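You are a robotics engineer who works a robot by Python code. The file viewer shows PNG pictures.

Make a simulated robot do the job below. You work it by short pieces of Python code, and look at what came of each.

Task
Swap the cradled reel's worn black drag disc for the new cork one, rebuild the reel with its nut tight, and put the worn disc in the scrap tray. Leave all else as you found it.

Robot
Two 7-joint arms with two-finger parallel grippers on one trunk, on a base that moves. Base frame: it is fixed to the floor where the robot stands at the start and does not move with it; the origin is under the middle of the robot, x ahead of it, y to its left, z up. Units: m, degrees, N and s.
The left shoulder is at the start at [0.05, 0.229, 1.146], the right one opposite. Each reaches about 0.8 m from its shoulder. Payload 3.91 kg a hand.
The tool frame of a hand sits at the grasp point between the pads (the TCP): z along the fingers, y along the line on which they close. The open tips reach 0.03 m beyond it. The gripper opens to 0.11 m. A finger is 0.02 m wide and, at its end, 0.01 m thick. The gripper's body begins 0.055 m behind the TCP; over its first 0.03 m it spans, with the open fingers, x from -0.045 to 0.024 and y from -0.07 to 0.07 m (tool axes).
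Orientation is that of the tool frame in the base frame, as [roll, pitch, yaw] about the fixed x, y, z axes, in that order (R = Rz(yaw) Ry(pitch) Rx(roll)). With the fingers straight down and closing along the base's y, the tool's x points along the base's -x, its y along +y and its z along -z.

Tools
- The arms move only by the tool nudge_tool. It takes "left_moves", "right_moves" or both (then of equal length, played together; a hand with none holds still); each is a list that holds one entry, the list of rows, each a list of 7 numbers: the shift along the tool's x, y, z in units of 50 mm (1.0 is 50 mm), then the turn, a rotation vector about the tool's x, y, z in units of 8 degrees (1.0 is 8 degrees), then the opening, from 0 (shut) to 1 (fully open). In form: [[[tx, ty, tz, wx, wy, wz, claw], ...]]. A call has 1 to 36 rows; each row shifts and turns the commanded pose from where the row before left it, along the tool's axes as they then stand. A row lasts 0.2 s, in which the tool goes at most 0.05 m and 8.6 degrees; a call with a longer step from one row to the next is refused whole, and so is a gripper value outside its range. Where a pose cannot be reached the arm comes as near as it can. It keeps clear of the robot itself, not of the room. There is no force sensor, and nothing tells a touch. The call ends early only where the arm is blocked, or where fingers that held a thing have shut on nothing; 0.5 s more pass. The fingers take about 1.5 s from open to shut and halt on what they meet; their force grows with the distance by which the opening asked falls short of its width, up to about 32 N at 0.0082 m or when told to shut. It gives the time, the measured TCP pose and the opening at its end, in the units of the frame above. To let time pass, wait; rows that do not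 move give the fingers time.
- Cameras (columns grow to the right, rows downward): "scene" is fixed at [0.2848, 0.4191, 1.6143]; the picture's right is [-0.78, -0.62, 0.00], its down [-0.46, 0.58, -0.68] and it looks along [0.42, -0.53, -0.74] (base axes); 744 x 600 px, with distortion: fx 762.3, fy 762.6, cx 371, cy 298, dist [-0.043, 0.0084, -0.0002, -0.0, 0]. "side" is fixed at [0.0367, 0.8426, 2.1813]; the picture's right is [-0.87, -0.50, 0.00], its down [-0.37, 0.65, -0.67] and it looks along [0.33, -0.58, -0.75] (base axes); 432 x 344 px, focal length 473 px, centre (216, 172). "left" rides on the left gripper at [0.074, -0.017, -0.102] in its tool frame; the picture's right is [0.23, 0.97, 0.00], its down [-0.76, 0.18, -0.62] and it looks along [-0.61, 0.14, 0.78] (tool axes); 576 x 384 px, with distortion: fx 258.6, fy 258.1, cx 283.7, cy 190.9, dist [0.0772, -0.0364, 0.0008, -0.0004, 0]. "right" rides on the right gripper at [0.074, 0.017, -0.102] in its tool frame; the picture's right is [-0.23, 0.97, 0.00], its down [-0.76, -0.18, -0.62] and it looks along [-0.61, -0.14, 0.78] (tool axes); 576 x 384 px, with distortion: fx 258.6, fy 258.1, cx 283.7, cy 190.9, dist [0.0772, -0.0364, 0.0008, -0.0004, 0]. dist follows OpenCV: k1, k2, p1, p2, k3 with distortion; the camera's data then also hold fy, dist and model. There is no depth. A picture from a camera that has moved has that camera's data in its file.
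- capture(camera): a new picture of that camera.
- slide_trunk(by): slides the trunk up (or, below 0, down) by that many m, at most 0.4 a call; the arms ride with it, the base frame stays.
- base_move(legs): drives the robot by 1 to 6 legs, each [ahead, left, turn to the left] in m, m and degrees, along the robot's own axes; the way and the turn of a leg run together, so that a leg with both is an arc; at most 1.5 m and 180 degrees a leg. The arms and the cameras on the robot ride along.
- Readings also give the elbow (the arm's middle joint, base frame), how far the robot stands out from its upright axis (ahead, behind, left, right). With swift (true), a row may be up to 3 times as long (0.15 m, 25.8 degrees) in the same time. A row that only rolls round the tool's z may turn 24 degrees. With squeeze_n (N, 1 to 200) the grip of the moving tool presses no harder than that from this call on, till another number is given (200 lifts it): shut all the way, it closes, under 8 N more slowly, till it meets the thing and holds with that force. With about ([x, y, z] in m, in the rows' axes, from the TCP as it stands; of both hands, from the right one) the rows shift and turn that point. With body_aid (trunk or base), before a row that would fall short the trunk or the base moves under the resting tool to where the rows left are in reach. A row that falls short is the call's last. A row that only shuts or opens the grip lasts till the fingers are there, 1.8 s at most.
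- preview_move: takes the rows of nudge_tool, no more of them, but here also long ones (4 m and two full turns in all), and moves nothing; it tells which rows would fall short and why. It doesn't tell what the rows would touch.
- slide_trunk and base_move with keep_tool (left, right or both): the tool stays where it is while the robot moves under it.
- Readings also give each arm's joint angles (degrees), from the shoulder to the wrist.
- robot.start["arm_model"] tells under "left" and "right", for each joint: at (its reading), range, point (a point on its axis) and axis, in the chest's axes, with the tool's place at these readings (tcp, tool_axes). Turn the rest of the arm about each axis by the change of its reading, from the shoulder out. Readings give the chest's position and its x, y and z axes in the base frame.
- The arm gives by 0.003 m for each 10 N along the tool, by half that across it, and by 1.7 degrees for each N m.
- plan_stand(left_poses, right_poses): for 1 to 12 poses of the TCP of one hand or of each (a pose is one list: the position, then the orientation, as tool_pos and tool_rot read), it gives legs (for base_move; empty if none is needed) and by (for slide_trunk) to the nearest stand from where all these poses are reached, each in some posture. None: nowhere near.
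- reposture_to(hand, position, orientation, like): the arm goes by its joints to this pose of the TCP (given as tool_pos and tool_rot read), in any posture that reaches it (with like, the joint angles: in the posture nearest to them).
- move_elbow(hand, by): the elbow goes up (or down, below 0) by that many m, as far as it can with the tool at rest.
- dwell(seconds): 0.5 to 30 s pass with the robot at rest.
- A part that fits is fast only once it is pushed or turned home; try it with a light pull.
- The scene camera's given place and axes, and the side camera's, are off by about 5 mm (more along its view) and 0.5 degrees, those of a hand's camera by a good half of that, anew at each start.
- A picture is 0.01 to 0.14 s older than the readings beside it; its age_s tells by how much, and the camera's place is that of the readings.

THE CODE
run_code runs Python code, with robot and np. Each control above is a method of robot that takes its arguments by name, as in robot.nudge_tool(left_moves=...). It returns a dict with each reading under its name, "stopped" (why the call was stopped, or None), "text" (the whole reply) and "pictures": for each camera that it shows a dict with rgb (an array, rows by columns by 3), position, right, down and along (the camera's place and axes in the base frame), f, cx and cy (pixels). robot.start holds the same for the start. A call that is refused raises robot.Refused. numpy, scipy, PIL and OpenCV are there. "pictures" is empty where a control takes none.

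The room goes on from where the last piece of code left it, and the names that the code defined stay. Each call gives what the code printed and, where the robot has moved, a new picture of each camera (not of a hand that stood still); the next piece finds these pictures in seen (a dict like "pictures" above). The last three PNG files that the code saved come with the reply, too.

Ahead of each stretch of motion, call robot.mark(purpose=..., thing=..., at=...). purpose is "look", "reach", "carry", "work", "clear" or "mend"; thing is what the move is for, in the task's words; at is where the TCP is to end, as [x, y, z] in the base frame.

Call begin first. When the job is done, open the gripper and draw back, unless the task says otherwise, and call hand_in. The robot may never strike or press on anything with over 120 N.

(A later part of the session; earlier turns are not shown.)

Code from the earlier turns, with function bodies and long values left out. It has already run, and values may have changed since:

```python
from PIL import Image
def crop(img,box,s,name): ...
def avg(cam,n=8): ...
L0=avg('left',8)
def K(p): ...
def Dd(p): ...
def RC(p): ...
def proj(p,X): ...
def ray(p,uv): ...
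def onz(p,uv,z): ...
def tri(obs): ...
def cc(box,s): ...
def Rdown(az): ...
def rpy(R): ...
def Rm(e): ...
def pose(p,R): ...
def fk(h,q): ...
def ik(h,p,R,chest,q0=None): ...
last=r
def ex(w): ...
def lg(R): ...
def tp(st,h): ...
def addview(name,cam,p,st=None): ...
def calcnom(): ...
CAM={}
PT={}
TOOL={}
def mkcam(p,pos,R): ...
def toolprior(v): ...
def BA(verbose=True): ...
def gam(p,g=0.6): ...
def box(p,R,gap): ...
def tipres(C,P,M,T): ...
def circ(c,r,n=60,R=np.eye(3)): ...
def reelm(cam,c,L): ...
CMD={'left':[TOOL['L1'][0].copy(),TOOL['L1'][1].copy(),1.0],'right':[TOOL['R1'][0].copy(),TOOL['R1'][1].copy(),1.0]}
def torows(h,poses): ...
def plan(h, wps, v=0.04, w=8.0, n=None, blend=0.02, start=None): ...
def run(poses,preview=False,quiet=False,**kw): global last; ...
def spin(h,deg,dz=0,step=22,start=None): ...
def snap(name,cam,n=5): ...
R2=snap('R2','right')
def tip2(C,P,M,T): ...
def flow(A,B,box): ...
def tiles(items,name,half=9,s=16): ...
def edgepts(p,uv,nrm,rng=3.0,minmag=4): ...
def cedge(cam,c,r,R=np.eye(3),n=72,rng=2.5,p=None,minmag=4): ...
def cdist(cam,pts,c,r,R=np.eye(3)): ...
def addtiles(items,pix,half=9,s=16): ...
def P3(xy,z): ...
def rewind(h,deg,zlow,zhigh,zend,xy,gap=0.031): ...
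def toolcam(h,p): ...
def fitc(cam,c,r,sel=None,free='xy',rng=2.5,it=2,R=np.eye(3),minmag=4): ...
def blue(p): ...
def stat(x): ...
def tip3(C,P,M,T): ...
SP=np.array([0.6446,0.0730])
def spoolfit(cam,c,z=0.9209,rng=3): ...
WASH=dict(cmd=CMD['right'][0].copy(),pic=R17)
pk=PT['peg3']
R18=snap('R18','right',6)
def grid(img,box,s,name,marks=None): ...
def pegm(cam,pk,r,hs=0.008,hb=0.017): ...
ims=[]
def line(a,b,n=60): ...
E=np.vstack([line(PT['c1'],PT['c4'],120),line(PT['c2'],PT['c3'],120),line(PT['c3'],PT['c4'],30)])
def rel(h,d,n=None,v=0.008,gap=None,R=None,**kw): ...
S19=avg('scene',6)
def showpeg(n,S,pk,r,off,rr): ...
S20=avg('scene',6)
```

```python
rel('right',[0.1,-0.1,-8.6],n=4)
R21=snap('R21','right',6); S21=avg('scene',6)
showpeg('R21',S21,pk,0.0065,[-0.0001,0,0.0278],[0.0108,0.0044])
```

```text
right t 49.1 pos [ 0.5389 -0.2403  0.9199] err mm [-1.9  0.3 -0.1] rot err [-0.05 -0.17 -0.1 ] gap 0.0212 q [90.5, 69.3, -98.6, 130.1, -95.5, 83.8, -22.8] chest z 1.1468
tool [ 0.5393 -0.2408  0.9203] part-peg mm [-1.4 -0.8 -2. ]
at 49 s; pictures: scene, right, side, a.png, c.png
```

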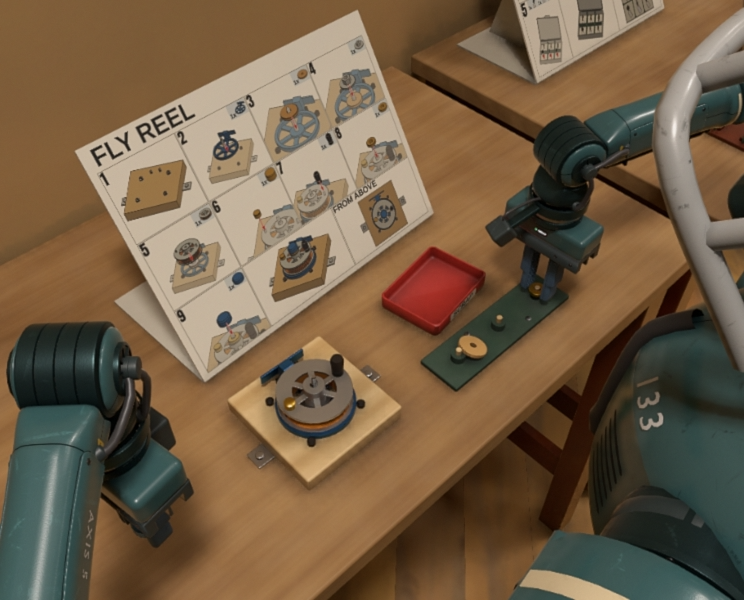

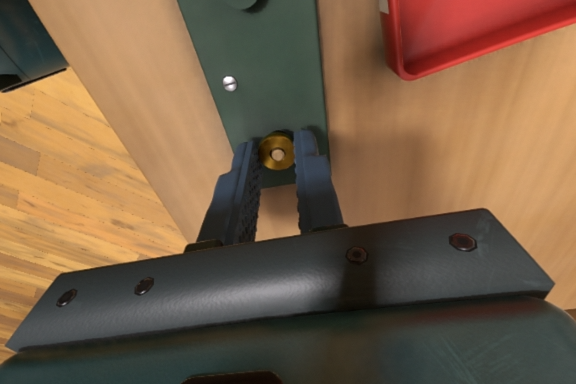

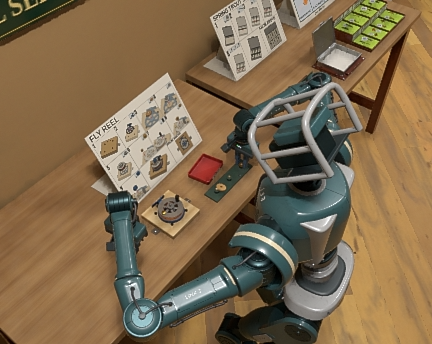

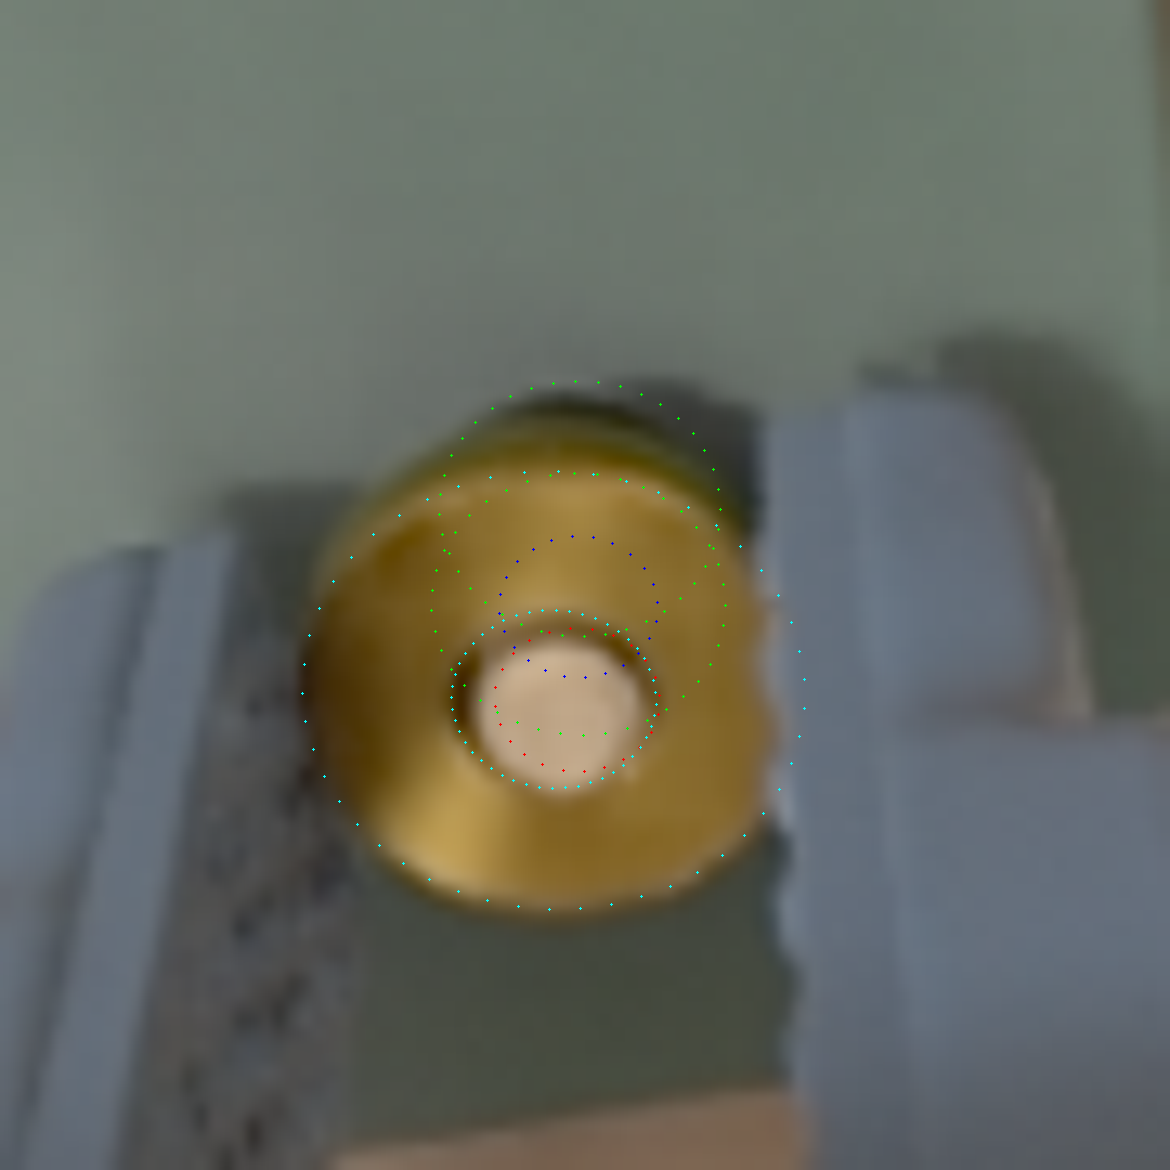

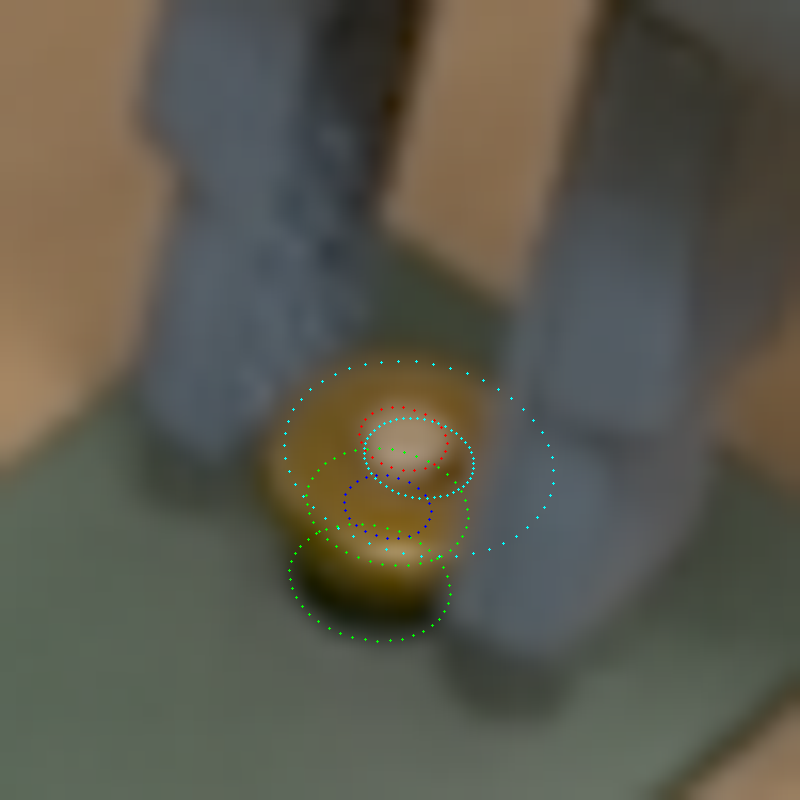

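```python
WASH['peg']=CMD['right'][0].copy()
def hop(h,tgt,zt,gap=None,R=None,up=0.012,slow=0.012,start=None,v=0.04,nup=2,nslow=3):
    p,R0,g=start or CMD[h]; tgt=np.array(tgt)
    a=plan(h,[(p+[0,0,up],None,None)],n=nup,start=(p,R0,g))
    b=plan(h,[(P3(p,zt),None,None),(P3(tgt,zt),R,gap),(tgt+[0,0,slow],None,None)],start=a[-1],blend=0.04,v=v)
    c=[(tgt+[0,0,slow*f],b[-1][1],b[-1][2]) for f in ((1-(i+1)/nslow)**1.8 for i in range(nslow))]
    return a+b+c
def letgo(h,gap,thing,up=0.02):
    p,R,g=CMD[h]
    robot.mark(purpose="clear",thing=thing,at=(p+[0,0,up]).tolist())
    return (p,R,gap/0.11)
o=letgo('right',0.033,"brass washer",0.0)
run({'right':[o]})
tgt=P3(SP+[-0.0007,0],0.972)
robot.mark(purpose="reach",thing="spool",at=P3(SP,0.9522).tolist())
ps=hop('right',tgt,1.005)
print(np.array([q[0] for q in ps]))
run({'right':ps})
R22=snap('R22','right',6); S22=avg('scene',6)
cam=CAM['R22']
sp,e1,r1=spoolfit(cam,SP); print(TOOL['R22'][0],'spool',sp,r1)
si,e2,r1=fitc(cam,sp[:3],0.0246,free='xy',rng=2.5); print('inner',si,r1)
print('spool-tool',(sp[:3]-TOOL['R22'][0])*1000,(si[:3]-TOOL['R22'][0])*1000)
grid(R22['f32'],(195,50,365,200),8,'b.png',[e1,e2])
grid(gam(S22,0.7),(505,265,565,320),12,'c.png')
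```

```text
right t 49.7 pos [ 0.5388 -0.2403  0.9198] err mm [-2.   0.3 -0.2] rot err [-0.05 -0.17 -0.1 ] gap 0.0329 q [90.5, 69.3, -98.6, 130.2, -95.5, 83.8, -22.8] chest z 1.1468
[[ 0.5408 -0.2406  0.926 ]
 [ 0.5408 -0.2406  0.932 ]
 [ 0.5408 -0.2406  0.9513]
 [ 0.5418 -0.2376  0.9867]
 [ 0.5485 -0.2172  1.0038]
 [ 0.5602 -0.1817  1.005 ]
 [ 0.5722 -0.1451  1.005 ]
 [ 0.5843 -0.1085  1.005 ]
 [ 0.5963 -0.0719  1.005 ]
 [ 0.6083 -0.0352  1.005 ]
 [ 0.6204  0.0014  1.005 ]
 [ 0.6324  0.038   1.005 ]
 [ 0.6433  0.0713  1.0014]
 [ 0.6439  0.073   0.984 ]
 [ 0.6439  0.073   0.9778]
 [ 0.6439  0.073   0.9737]
 [ 0.6439  0.073   0.972 ]]
right t 53.5 pos [0.6424 0.0729 0.9716] err mm [-1.5 -0.1 -0.4] rot err [-0.05 -0.17 -0.1 ] gap 0.0329 q [95.6, 4.9, -94.1, 82.9, -84.3, 87.4, -6.3] chest z 1.1467
[0.6421 0.0728 0.9719] spool [0.6431 0.0729 0.9197 0.0425] 0.21265029170628902
inner [0.6429 0.0731 0.9197 0.0246] 0.1413414855697973
spool-tool [  1.0247   0.0789 -52.1138] [  0.78     0.255  -52.1138]
at 54 s; pictures: scene, right, side, b.png, c.png
```

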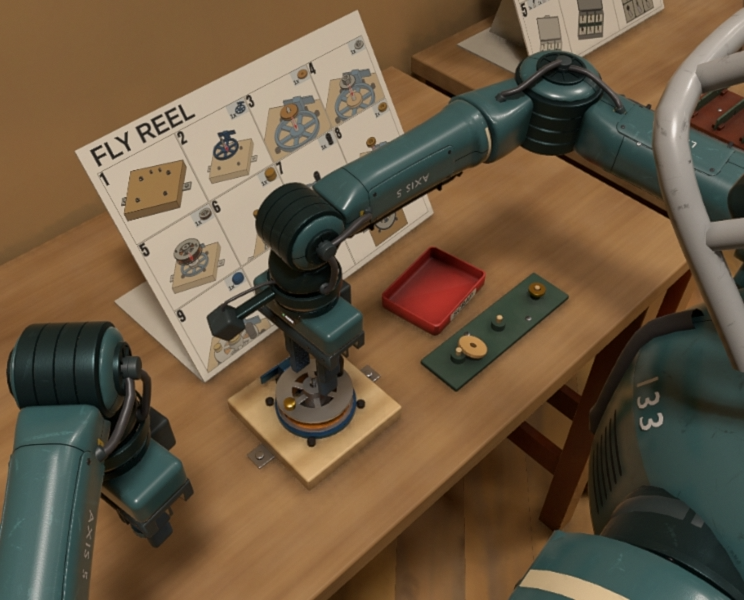

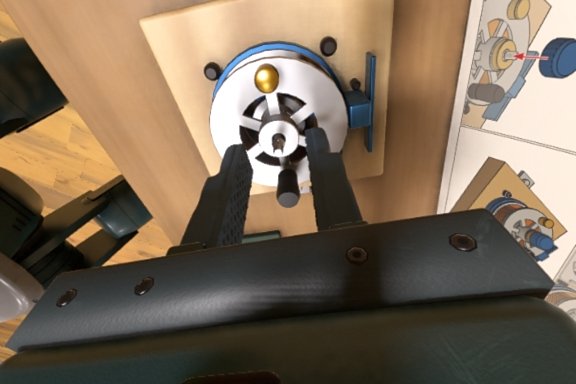

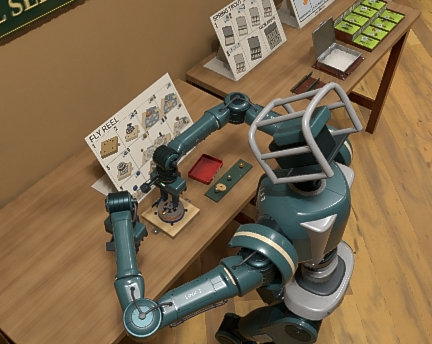

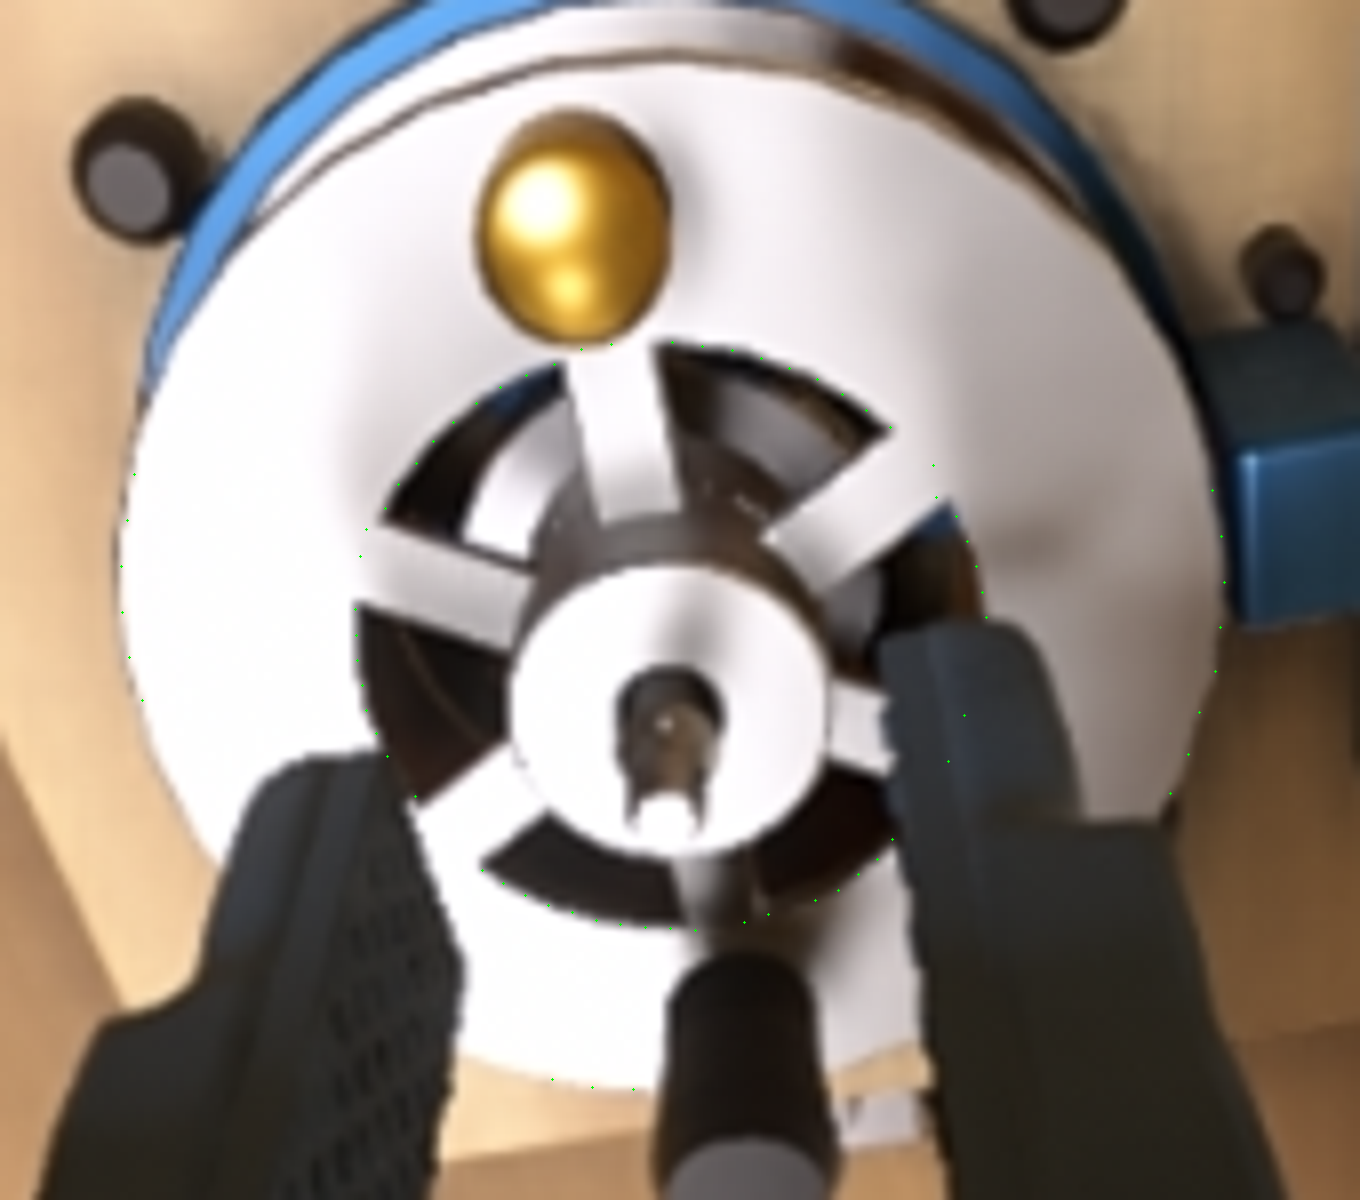

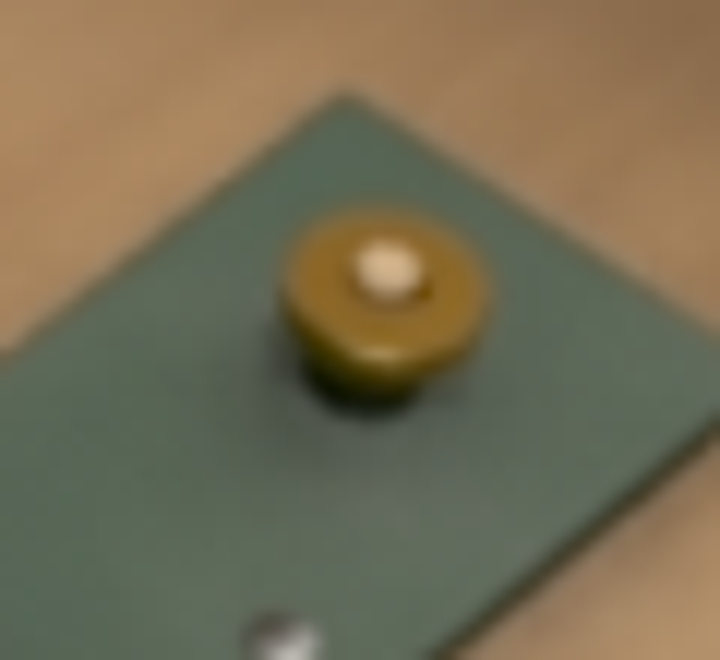

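```python
p,R,g=CMD['right']; tgt=p+[0.0008,0.0,-0.0198]
ps=plan('right',[(tgt,None,None)],n=4); ps+=[(tgt,R,0.0)]
run({'right':ps},squeeze_n=28)
R23=snap('R23','right',6); S23=avg('scene',6)
SPOOL=dict(cmd=CMD['right'][0].copy(),pic=R23)
sp,e1,r1=spoolfit(CAM['R23'],SP); print('spool-tool',(sp[:3]-TOOL['R23'][0])*1000)
if 0.021<last['right_finger_gap']<0.026:
    robot.mark(purpose="carry",thing="spool",at=[0.645,-0.30,0.926])
    rel('right',[0,0,9],n=3)
R24=snap('R24','right',6); S24=avg('scene',6)
print('foot',flow(S23,S24,(256,366,276,388)),'in hand',flow(R23,R24,(245,70,300,130)))
Image.fromarray(np.hstack([grid(x['f32'],(190,35,395,235),4,None) for x in(R23,R24)])).save('a.png')
Image.fromarray(np.hstack([grid(gam(x,0.7),(255,350,370,455),7,None) for x in(S23,S24)])).save('b.png')
```

```text
right t 55.3 pos [0.6442 0.0724 0.9525] err mm [-0.5 -0.6  0.3] rot err [-0.05 -0.17 -0.1 ] gap 0.0243 q [93.8, 4.8, -95.4, 82.7, -85.9, 85.7, -6.4] chest z 1.1467
spool-tool [  0.5356   0.455  -32.2278]
right t 56.2 pos [0.6432 0.0712 0.9611] err mm [-1.5 -1.8 -0.1] rot err [-0.04 -0.07 -0.1 ] gap 0.0243 q [94.5, 4.9, -94.8, 82.8, -85.2, 86.4, -6.4] chest z 1.1467
foot [-0.19 -0.11  0.99] in hand [ 0.01 -0.04  0.97]
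at 56 s; pictures: scene, right, side, a.png, b.png
```

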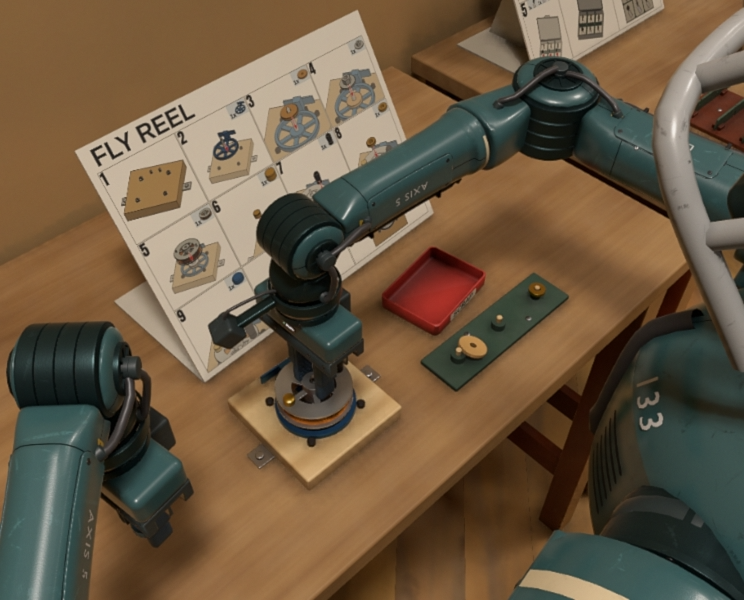

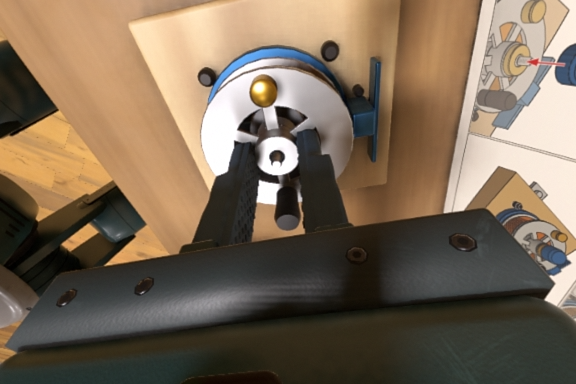

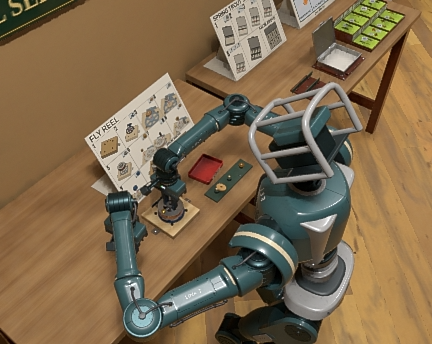

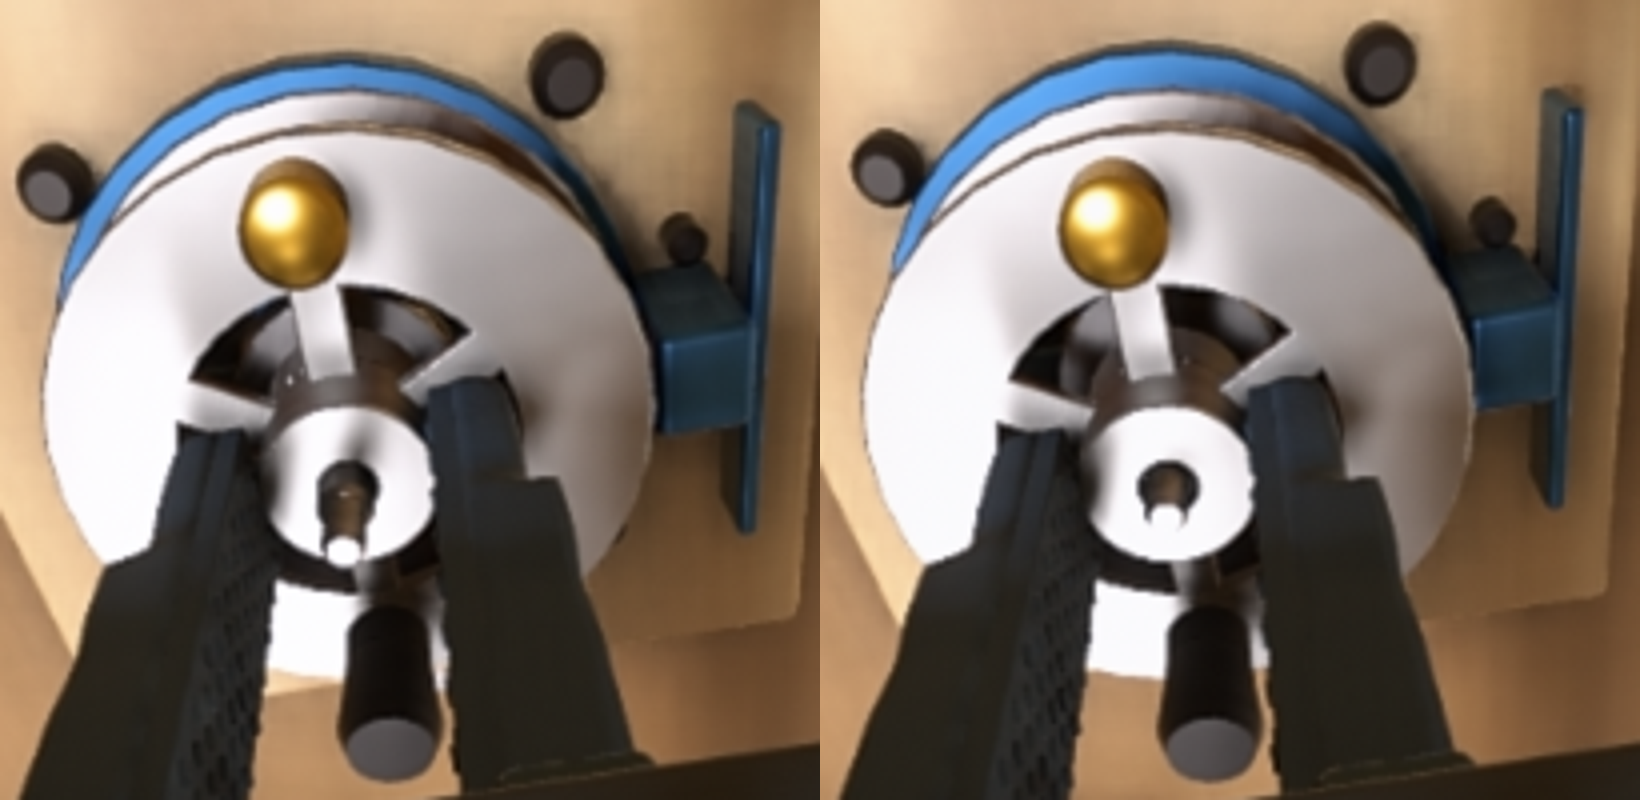

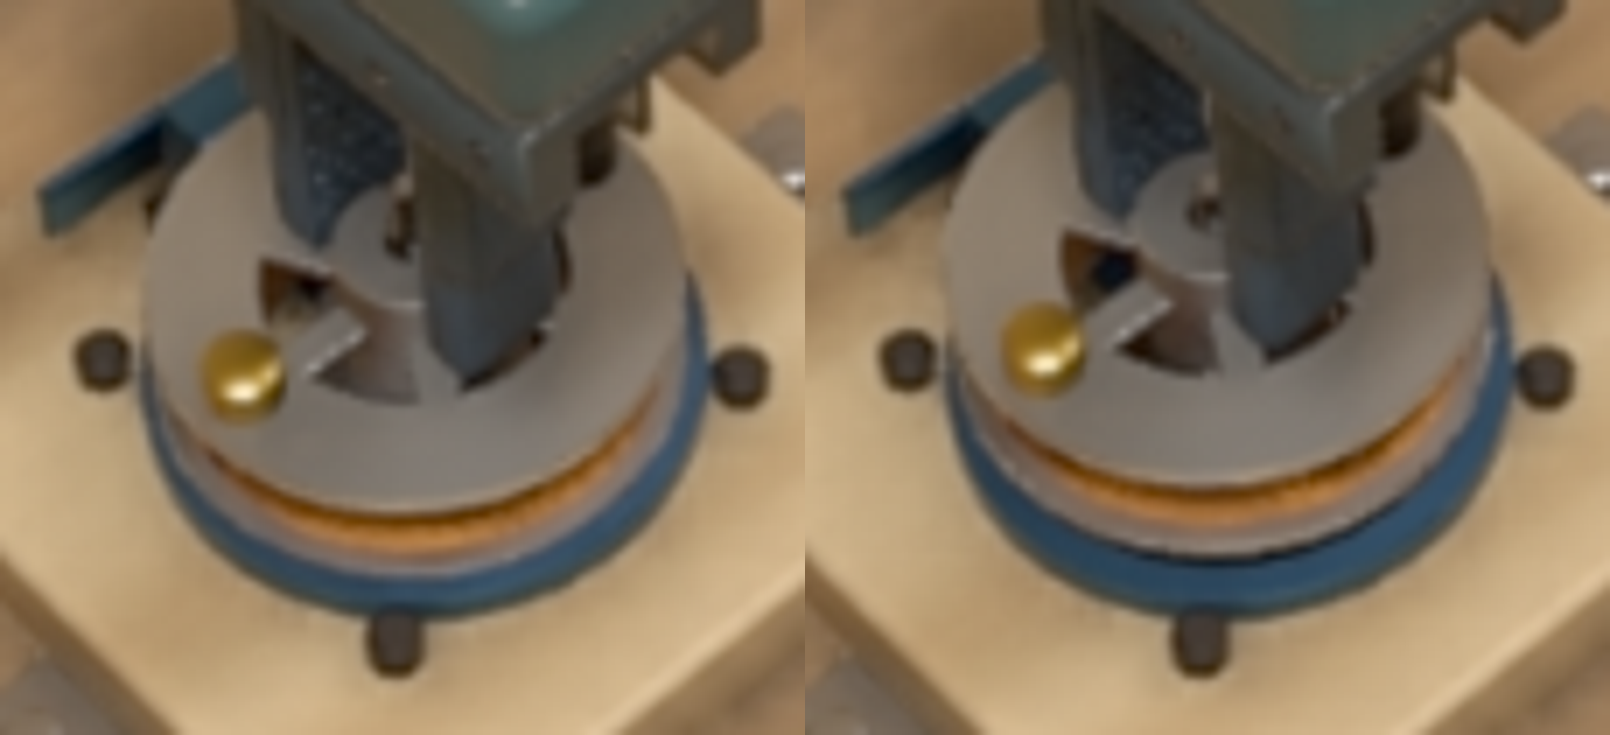

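```python
rel('right',[0.2,0.2,50],v=0.012)
R25=snap('R25','right',6); S25=avg('scene',6)
print('foot',flow(S23,S25,(256,370,272,388)),'in hand',flow(R23,R25,(245,70,300,130)))
SPK=np.array([0.688,-0.057])
t=TOOL['R25'][0]
grid(gam(S25,0.7),(245,240,475,455),6,'b.png',[proj(CAM['S0'],circ(P3(SPK,z),0.043)) for z in(0.8725,0.89)]+[(proj(CAM['S0'],np.vstack([line(P3(PT['k1'],0.8725),P3(PT['k2'],0.8725))])),(255,0,0))]+[(proj(CAM['S0'],circ(t+[0.0005,0.0005,-0.032-d],0.0425)),(0,255,255)) for d in(0,0.022)])
grid(gam(R2,0.8),(345,55,525,190),8,'a.png',[proj(CAM['R1'],line(P3(PT['k1'],z),P3(PT['k4'],z))) for z in(0.8903,0.8725)]+[(proj(CAM['R1'],circ(P3(PT['nut'],z),0.0425)),(255,0,0)) for z in(0.9209,0.8989)])
grid(gam(L0,0.8),(160,185,270,240),12,'c.png',[proj(CAM['L0'],line(P3(PT['k1'],z),P3(PT['k2'],z))) for z in(0.8903,0.8725)]+[(proj(CAM['L0'],circ(P3(PT['nut'],z),0.0425)),(255,0,0)) for z in(0.9209,0.8989)])
```

```text
right t 58.2 pos [0.6441 0.0724 1.01  ] err mm [-0.8 -0.8 -1.2] rot err [ 0.05 -0.18 -0.1 ] gap 0.0243 q [99.6, 4.9, -92.2, 81.8, -80.7, 90.2, -7.2] chest z 1.147
foot [-0.25 -0.55  0.86] in hand [-0.11  0.13  0.85]
at 58 s; pictures: scene, right, side, b.png, a.png, c.png
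```

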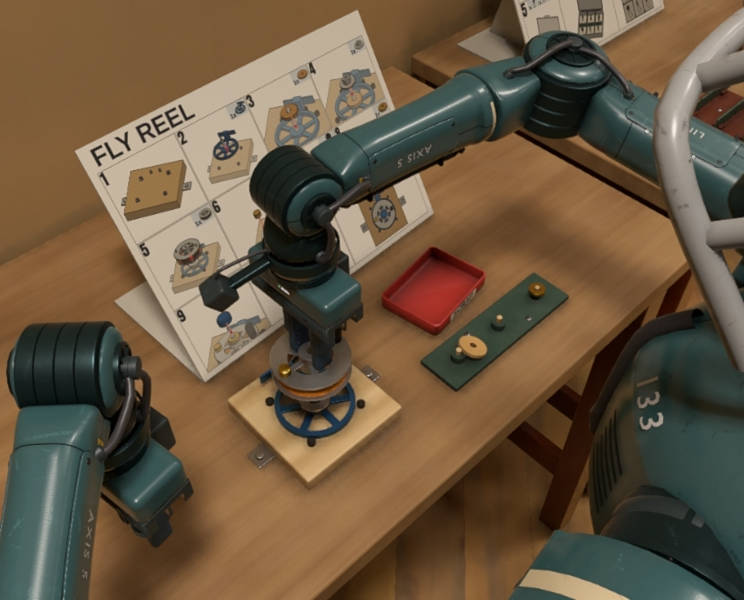

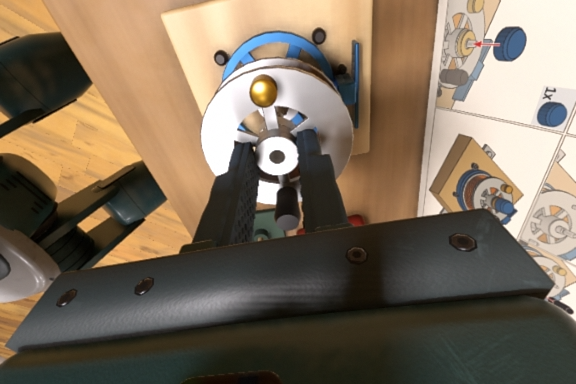

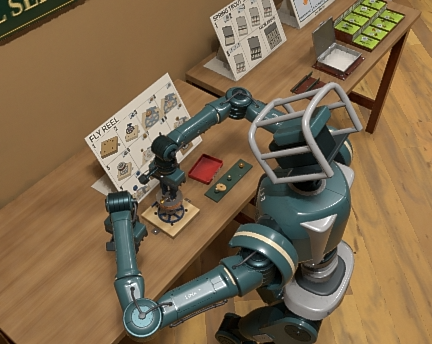

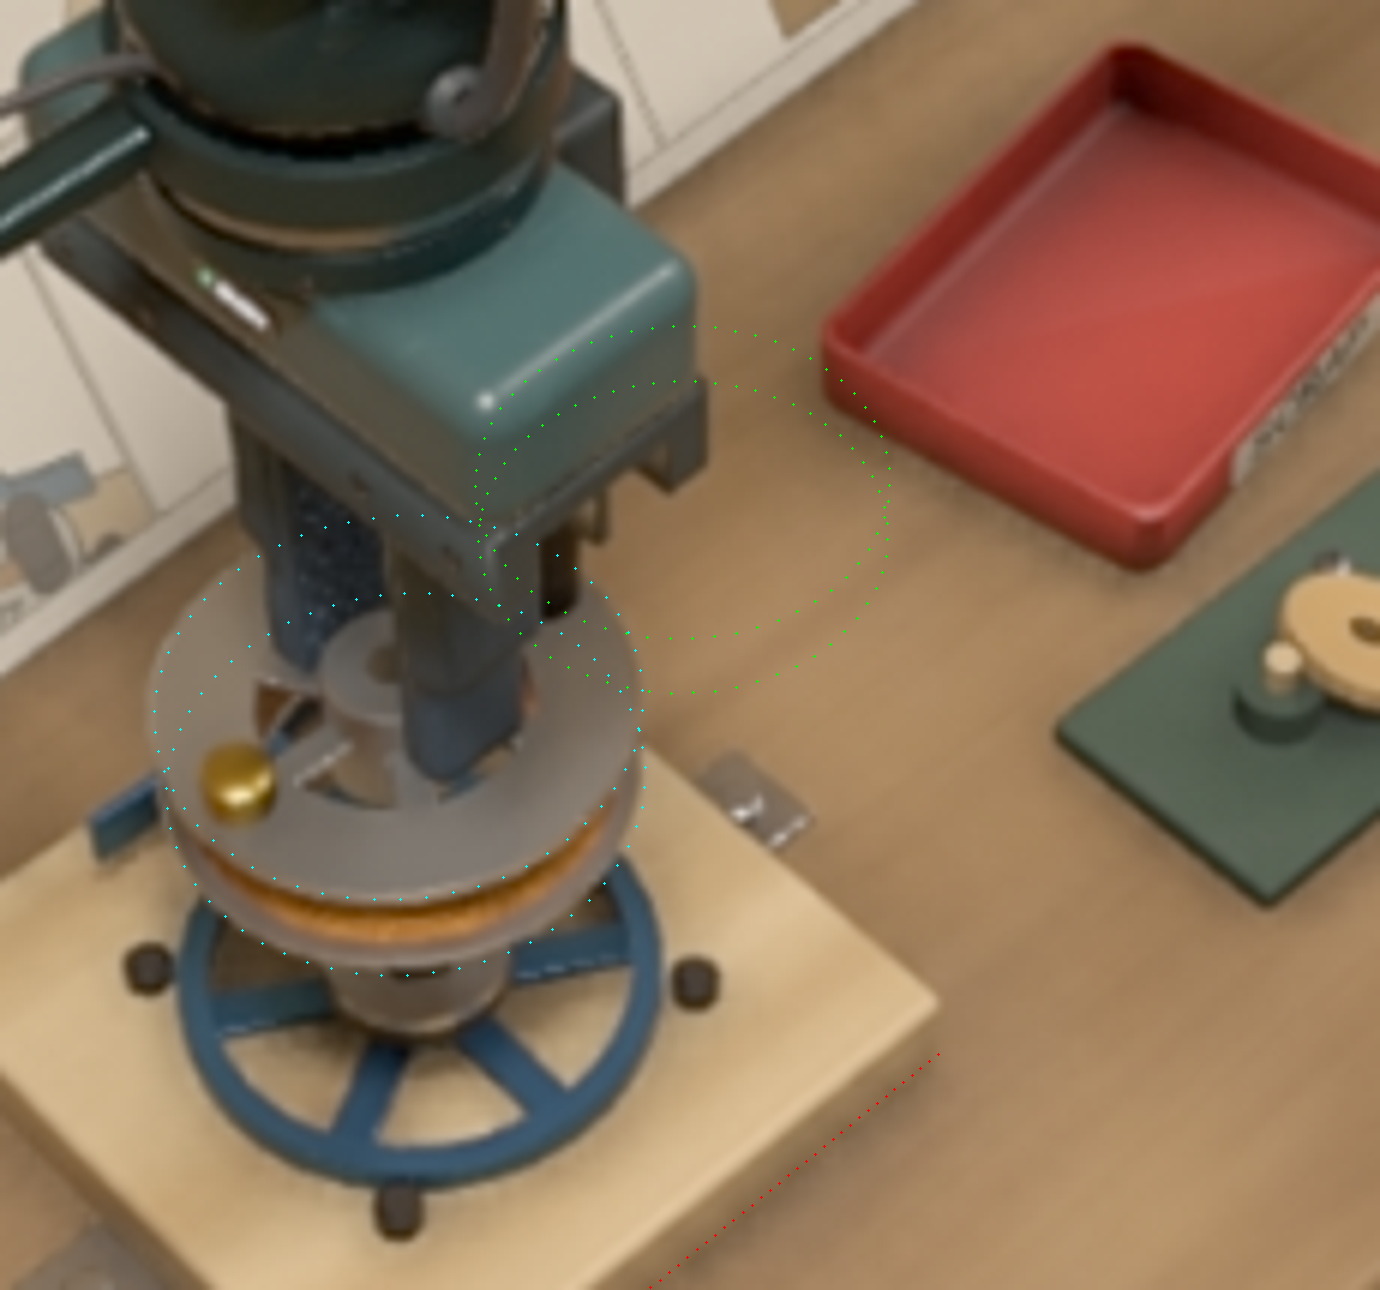

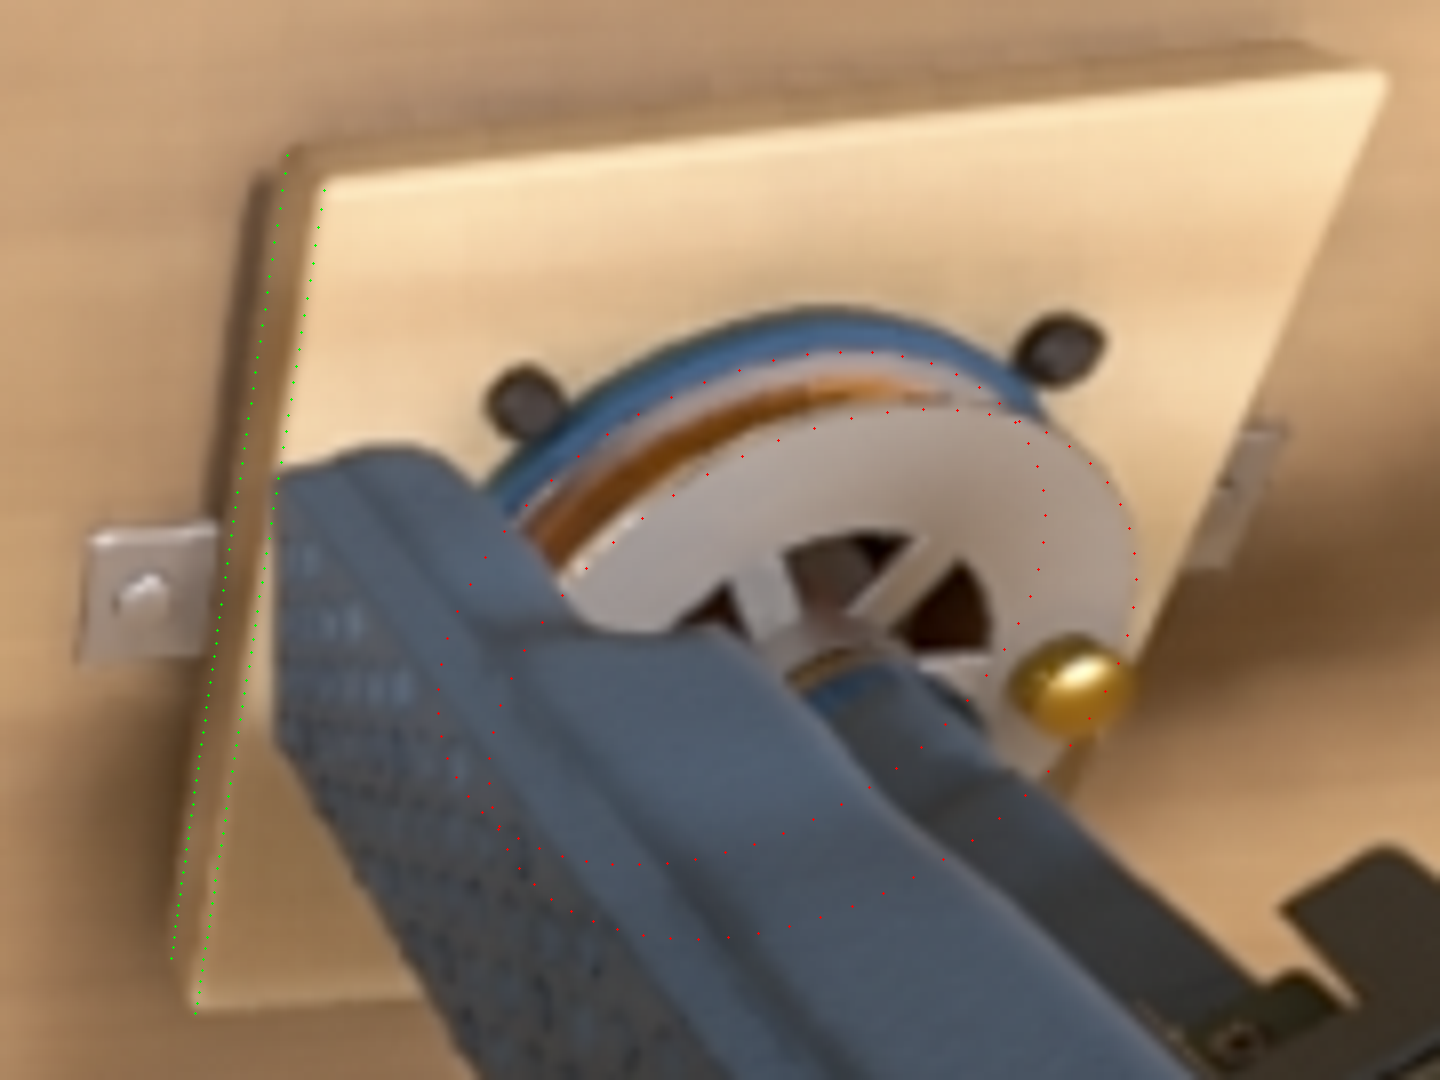

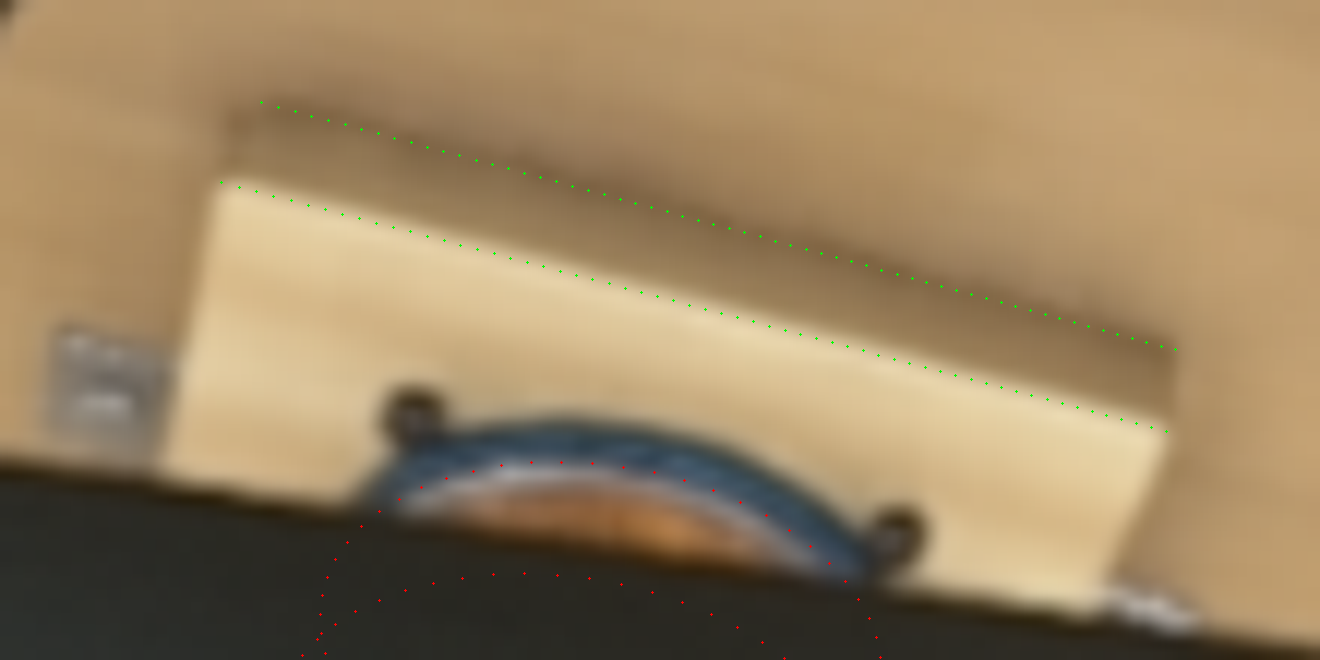

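```python
SPK=np.array([0.688,-0.055]); tgt=P3(SPK,0.9258)
robot.mark(purpose="carry",thing="spool",at=tgt.tolist())
b=plan('right',[(P3(SPK,1.011),None,None),(P3(SPK,0.94),None,None)],v=0.032,blend=0.04)
c=[(tgt+[0,0,d],b[-1][1],b[-1][2]) for d in(0.006,0.002,0)]
run({'right':b+c})
R26=snap('R26','right',6); S26=avg('scene',8)
print('in hand',flow(R23,R26,(245,70,300,130)),TOOL['R26'][0])
grid(gam(S26,0.7),(255,340,375,455),10,'b.png')
grid(gam(S26,0.7),(300,260,420,375),8,'a.png',[proj(CAM['S0'],circ(P3(TOOL['R26'][0]+0.0005,z),0.0425)) for z in(0.8725,0.8945)])
```

```text
right t 60.7 pos [ 0.6881 -0.0557  0.9253] err mm [ 0.1 -0.7 -0.5] rot err [-0.04 -0.07 -0.1 ] gap 0.0243 q [91.1, 23.9, -97.1, 88.6, -89.2, 83.5, -19.3] chest z 1.147
in hand [ 0.18 -0.02  0.93] [ 0.6878 -0.0554  0.9258]
at 61 s; pictures: scene, right, side, b.png, a.png
```

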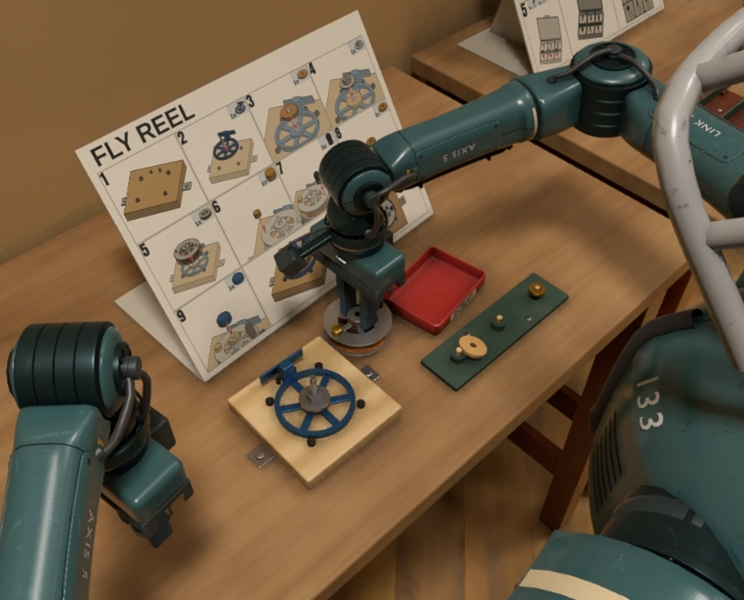

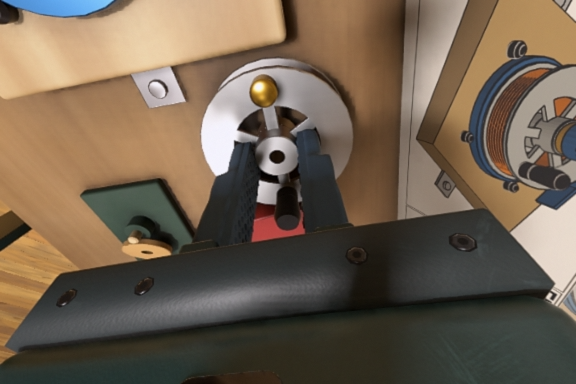

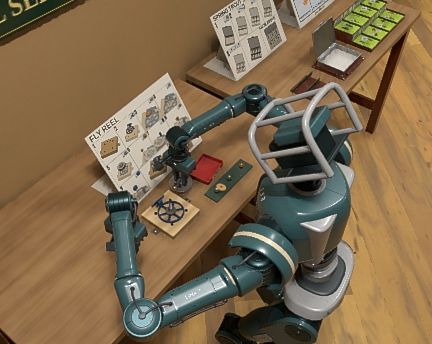

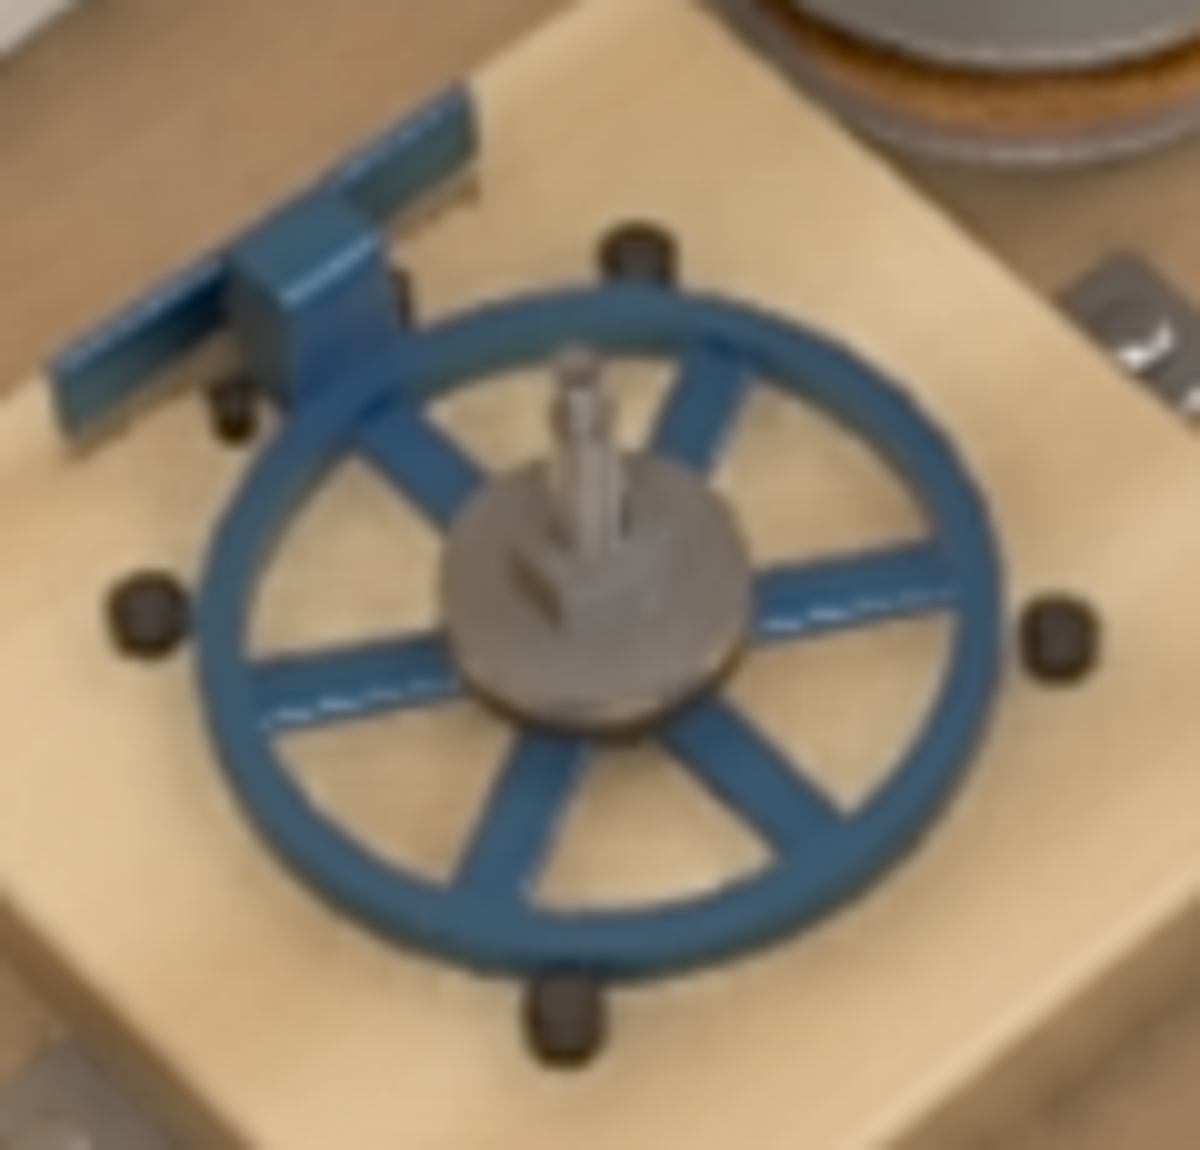

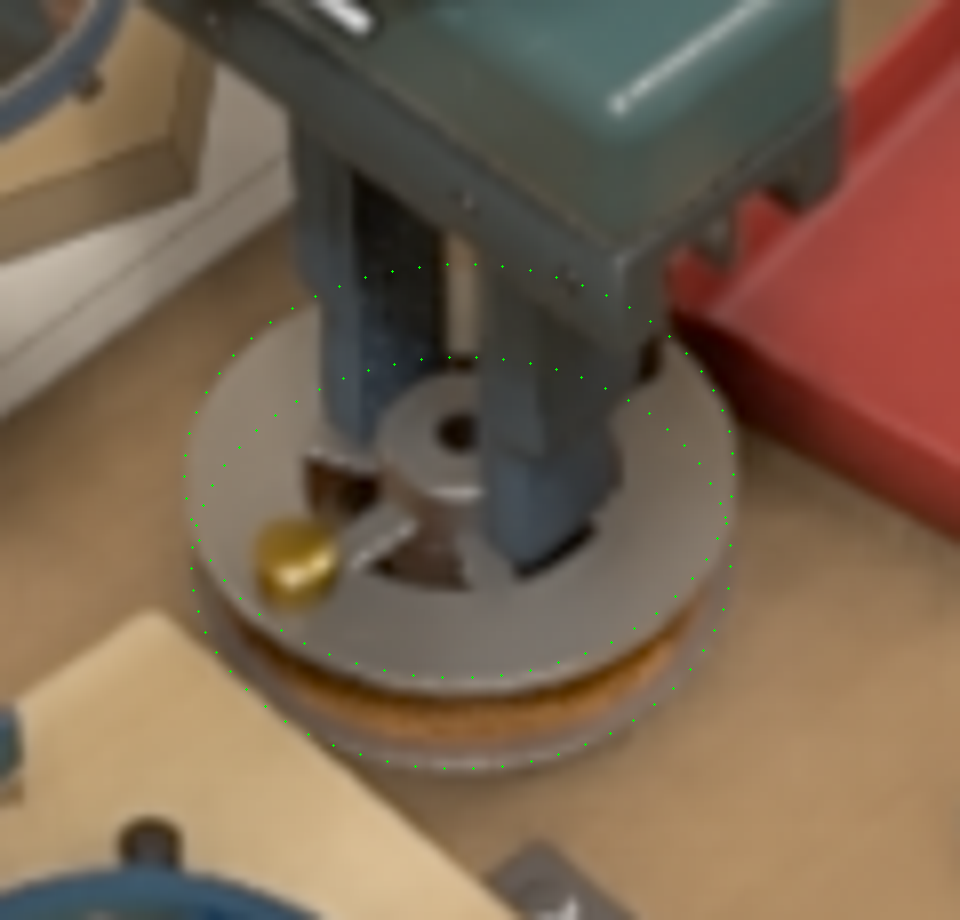

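```python
SPOOL['park']=CMD['right'][0].copy()
run({'right':[letgo('right',0.033,"spool",0.0)]})
R27=snap('R27','right',4); print('spool moved',flow(R26,R27,(245,70,300,125)))
SP=np.array([0.6452,0.0728])
robot.mark(purpose="reach",thing="drive hub",at=P3(SP,0.936).tolist())
run({'right':hop('right',P3(SP,0.956),1.003,gap=0.036,v=0.035)})
R28=snap('R28','right',8); S28=avg('scene',6)
cam=CAM['R28']; print(TOOL['R28'][0])
grid(R28['f32'],(195,40,395,215),7,'a.png')
grid(gam(R28,0.8),(240,90,320,180),14,'b.png')
```

```text
right t 61.3 pos [ 0.6882 -0.0558  0.9252] err mm [ 0.2 -0.8 -0.6] rot err [-0.04 -0.07 -0.1 ] gap 0.0332 q [91.0, 23.9, -97.1, 88.5, -89.2, 83.5, -19.4] chest z 1.147
spool moved [ 0.03 -1.6   0.97]
right t 64.3 pos [0.6452 0.0723 0.9554] err mm [ 0.  -0.5 -0.6] rot err [-0.03  0.03 -0.1 ] gap 0.0362 q [94.3, 4.7, -95.6, 82.4, -85.2, 85.7, -6.7] chest z 1.147
[0.6458 0.0723 0.9558]
at 64 s; pictures: scene, right, side, a.png, b.png
```

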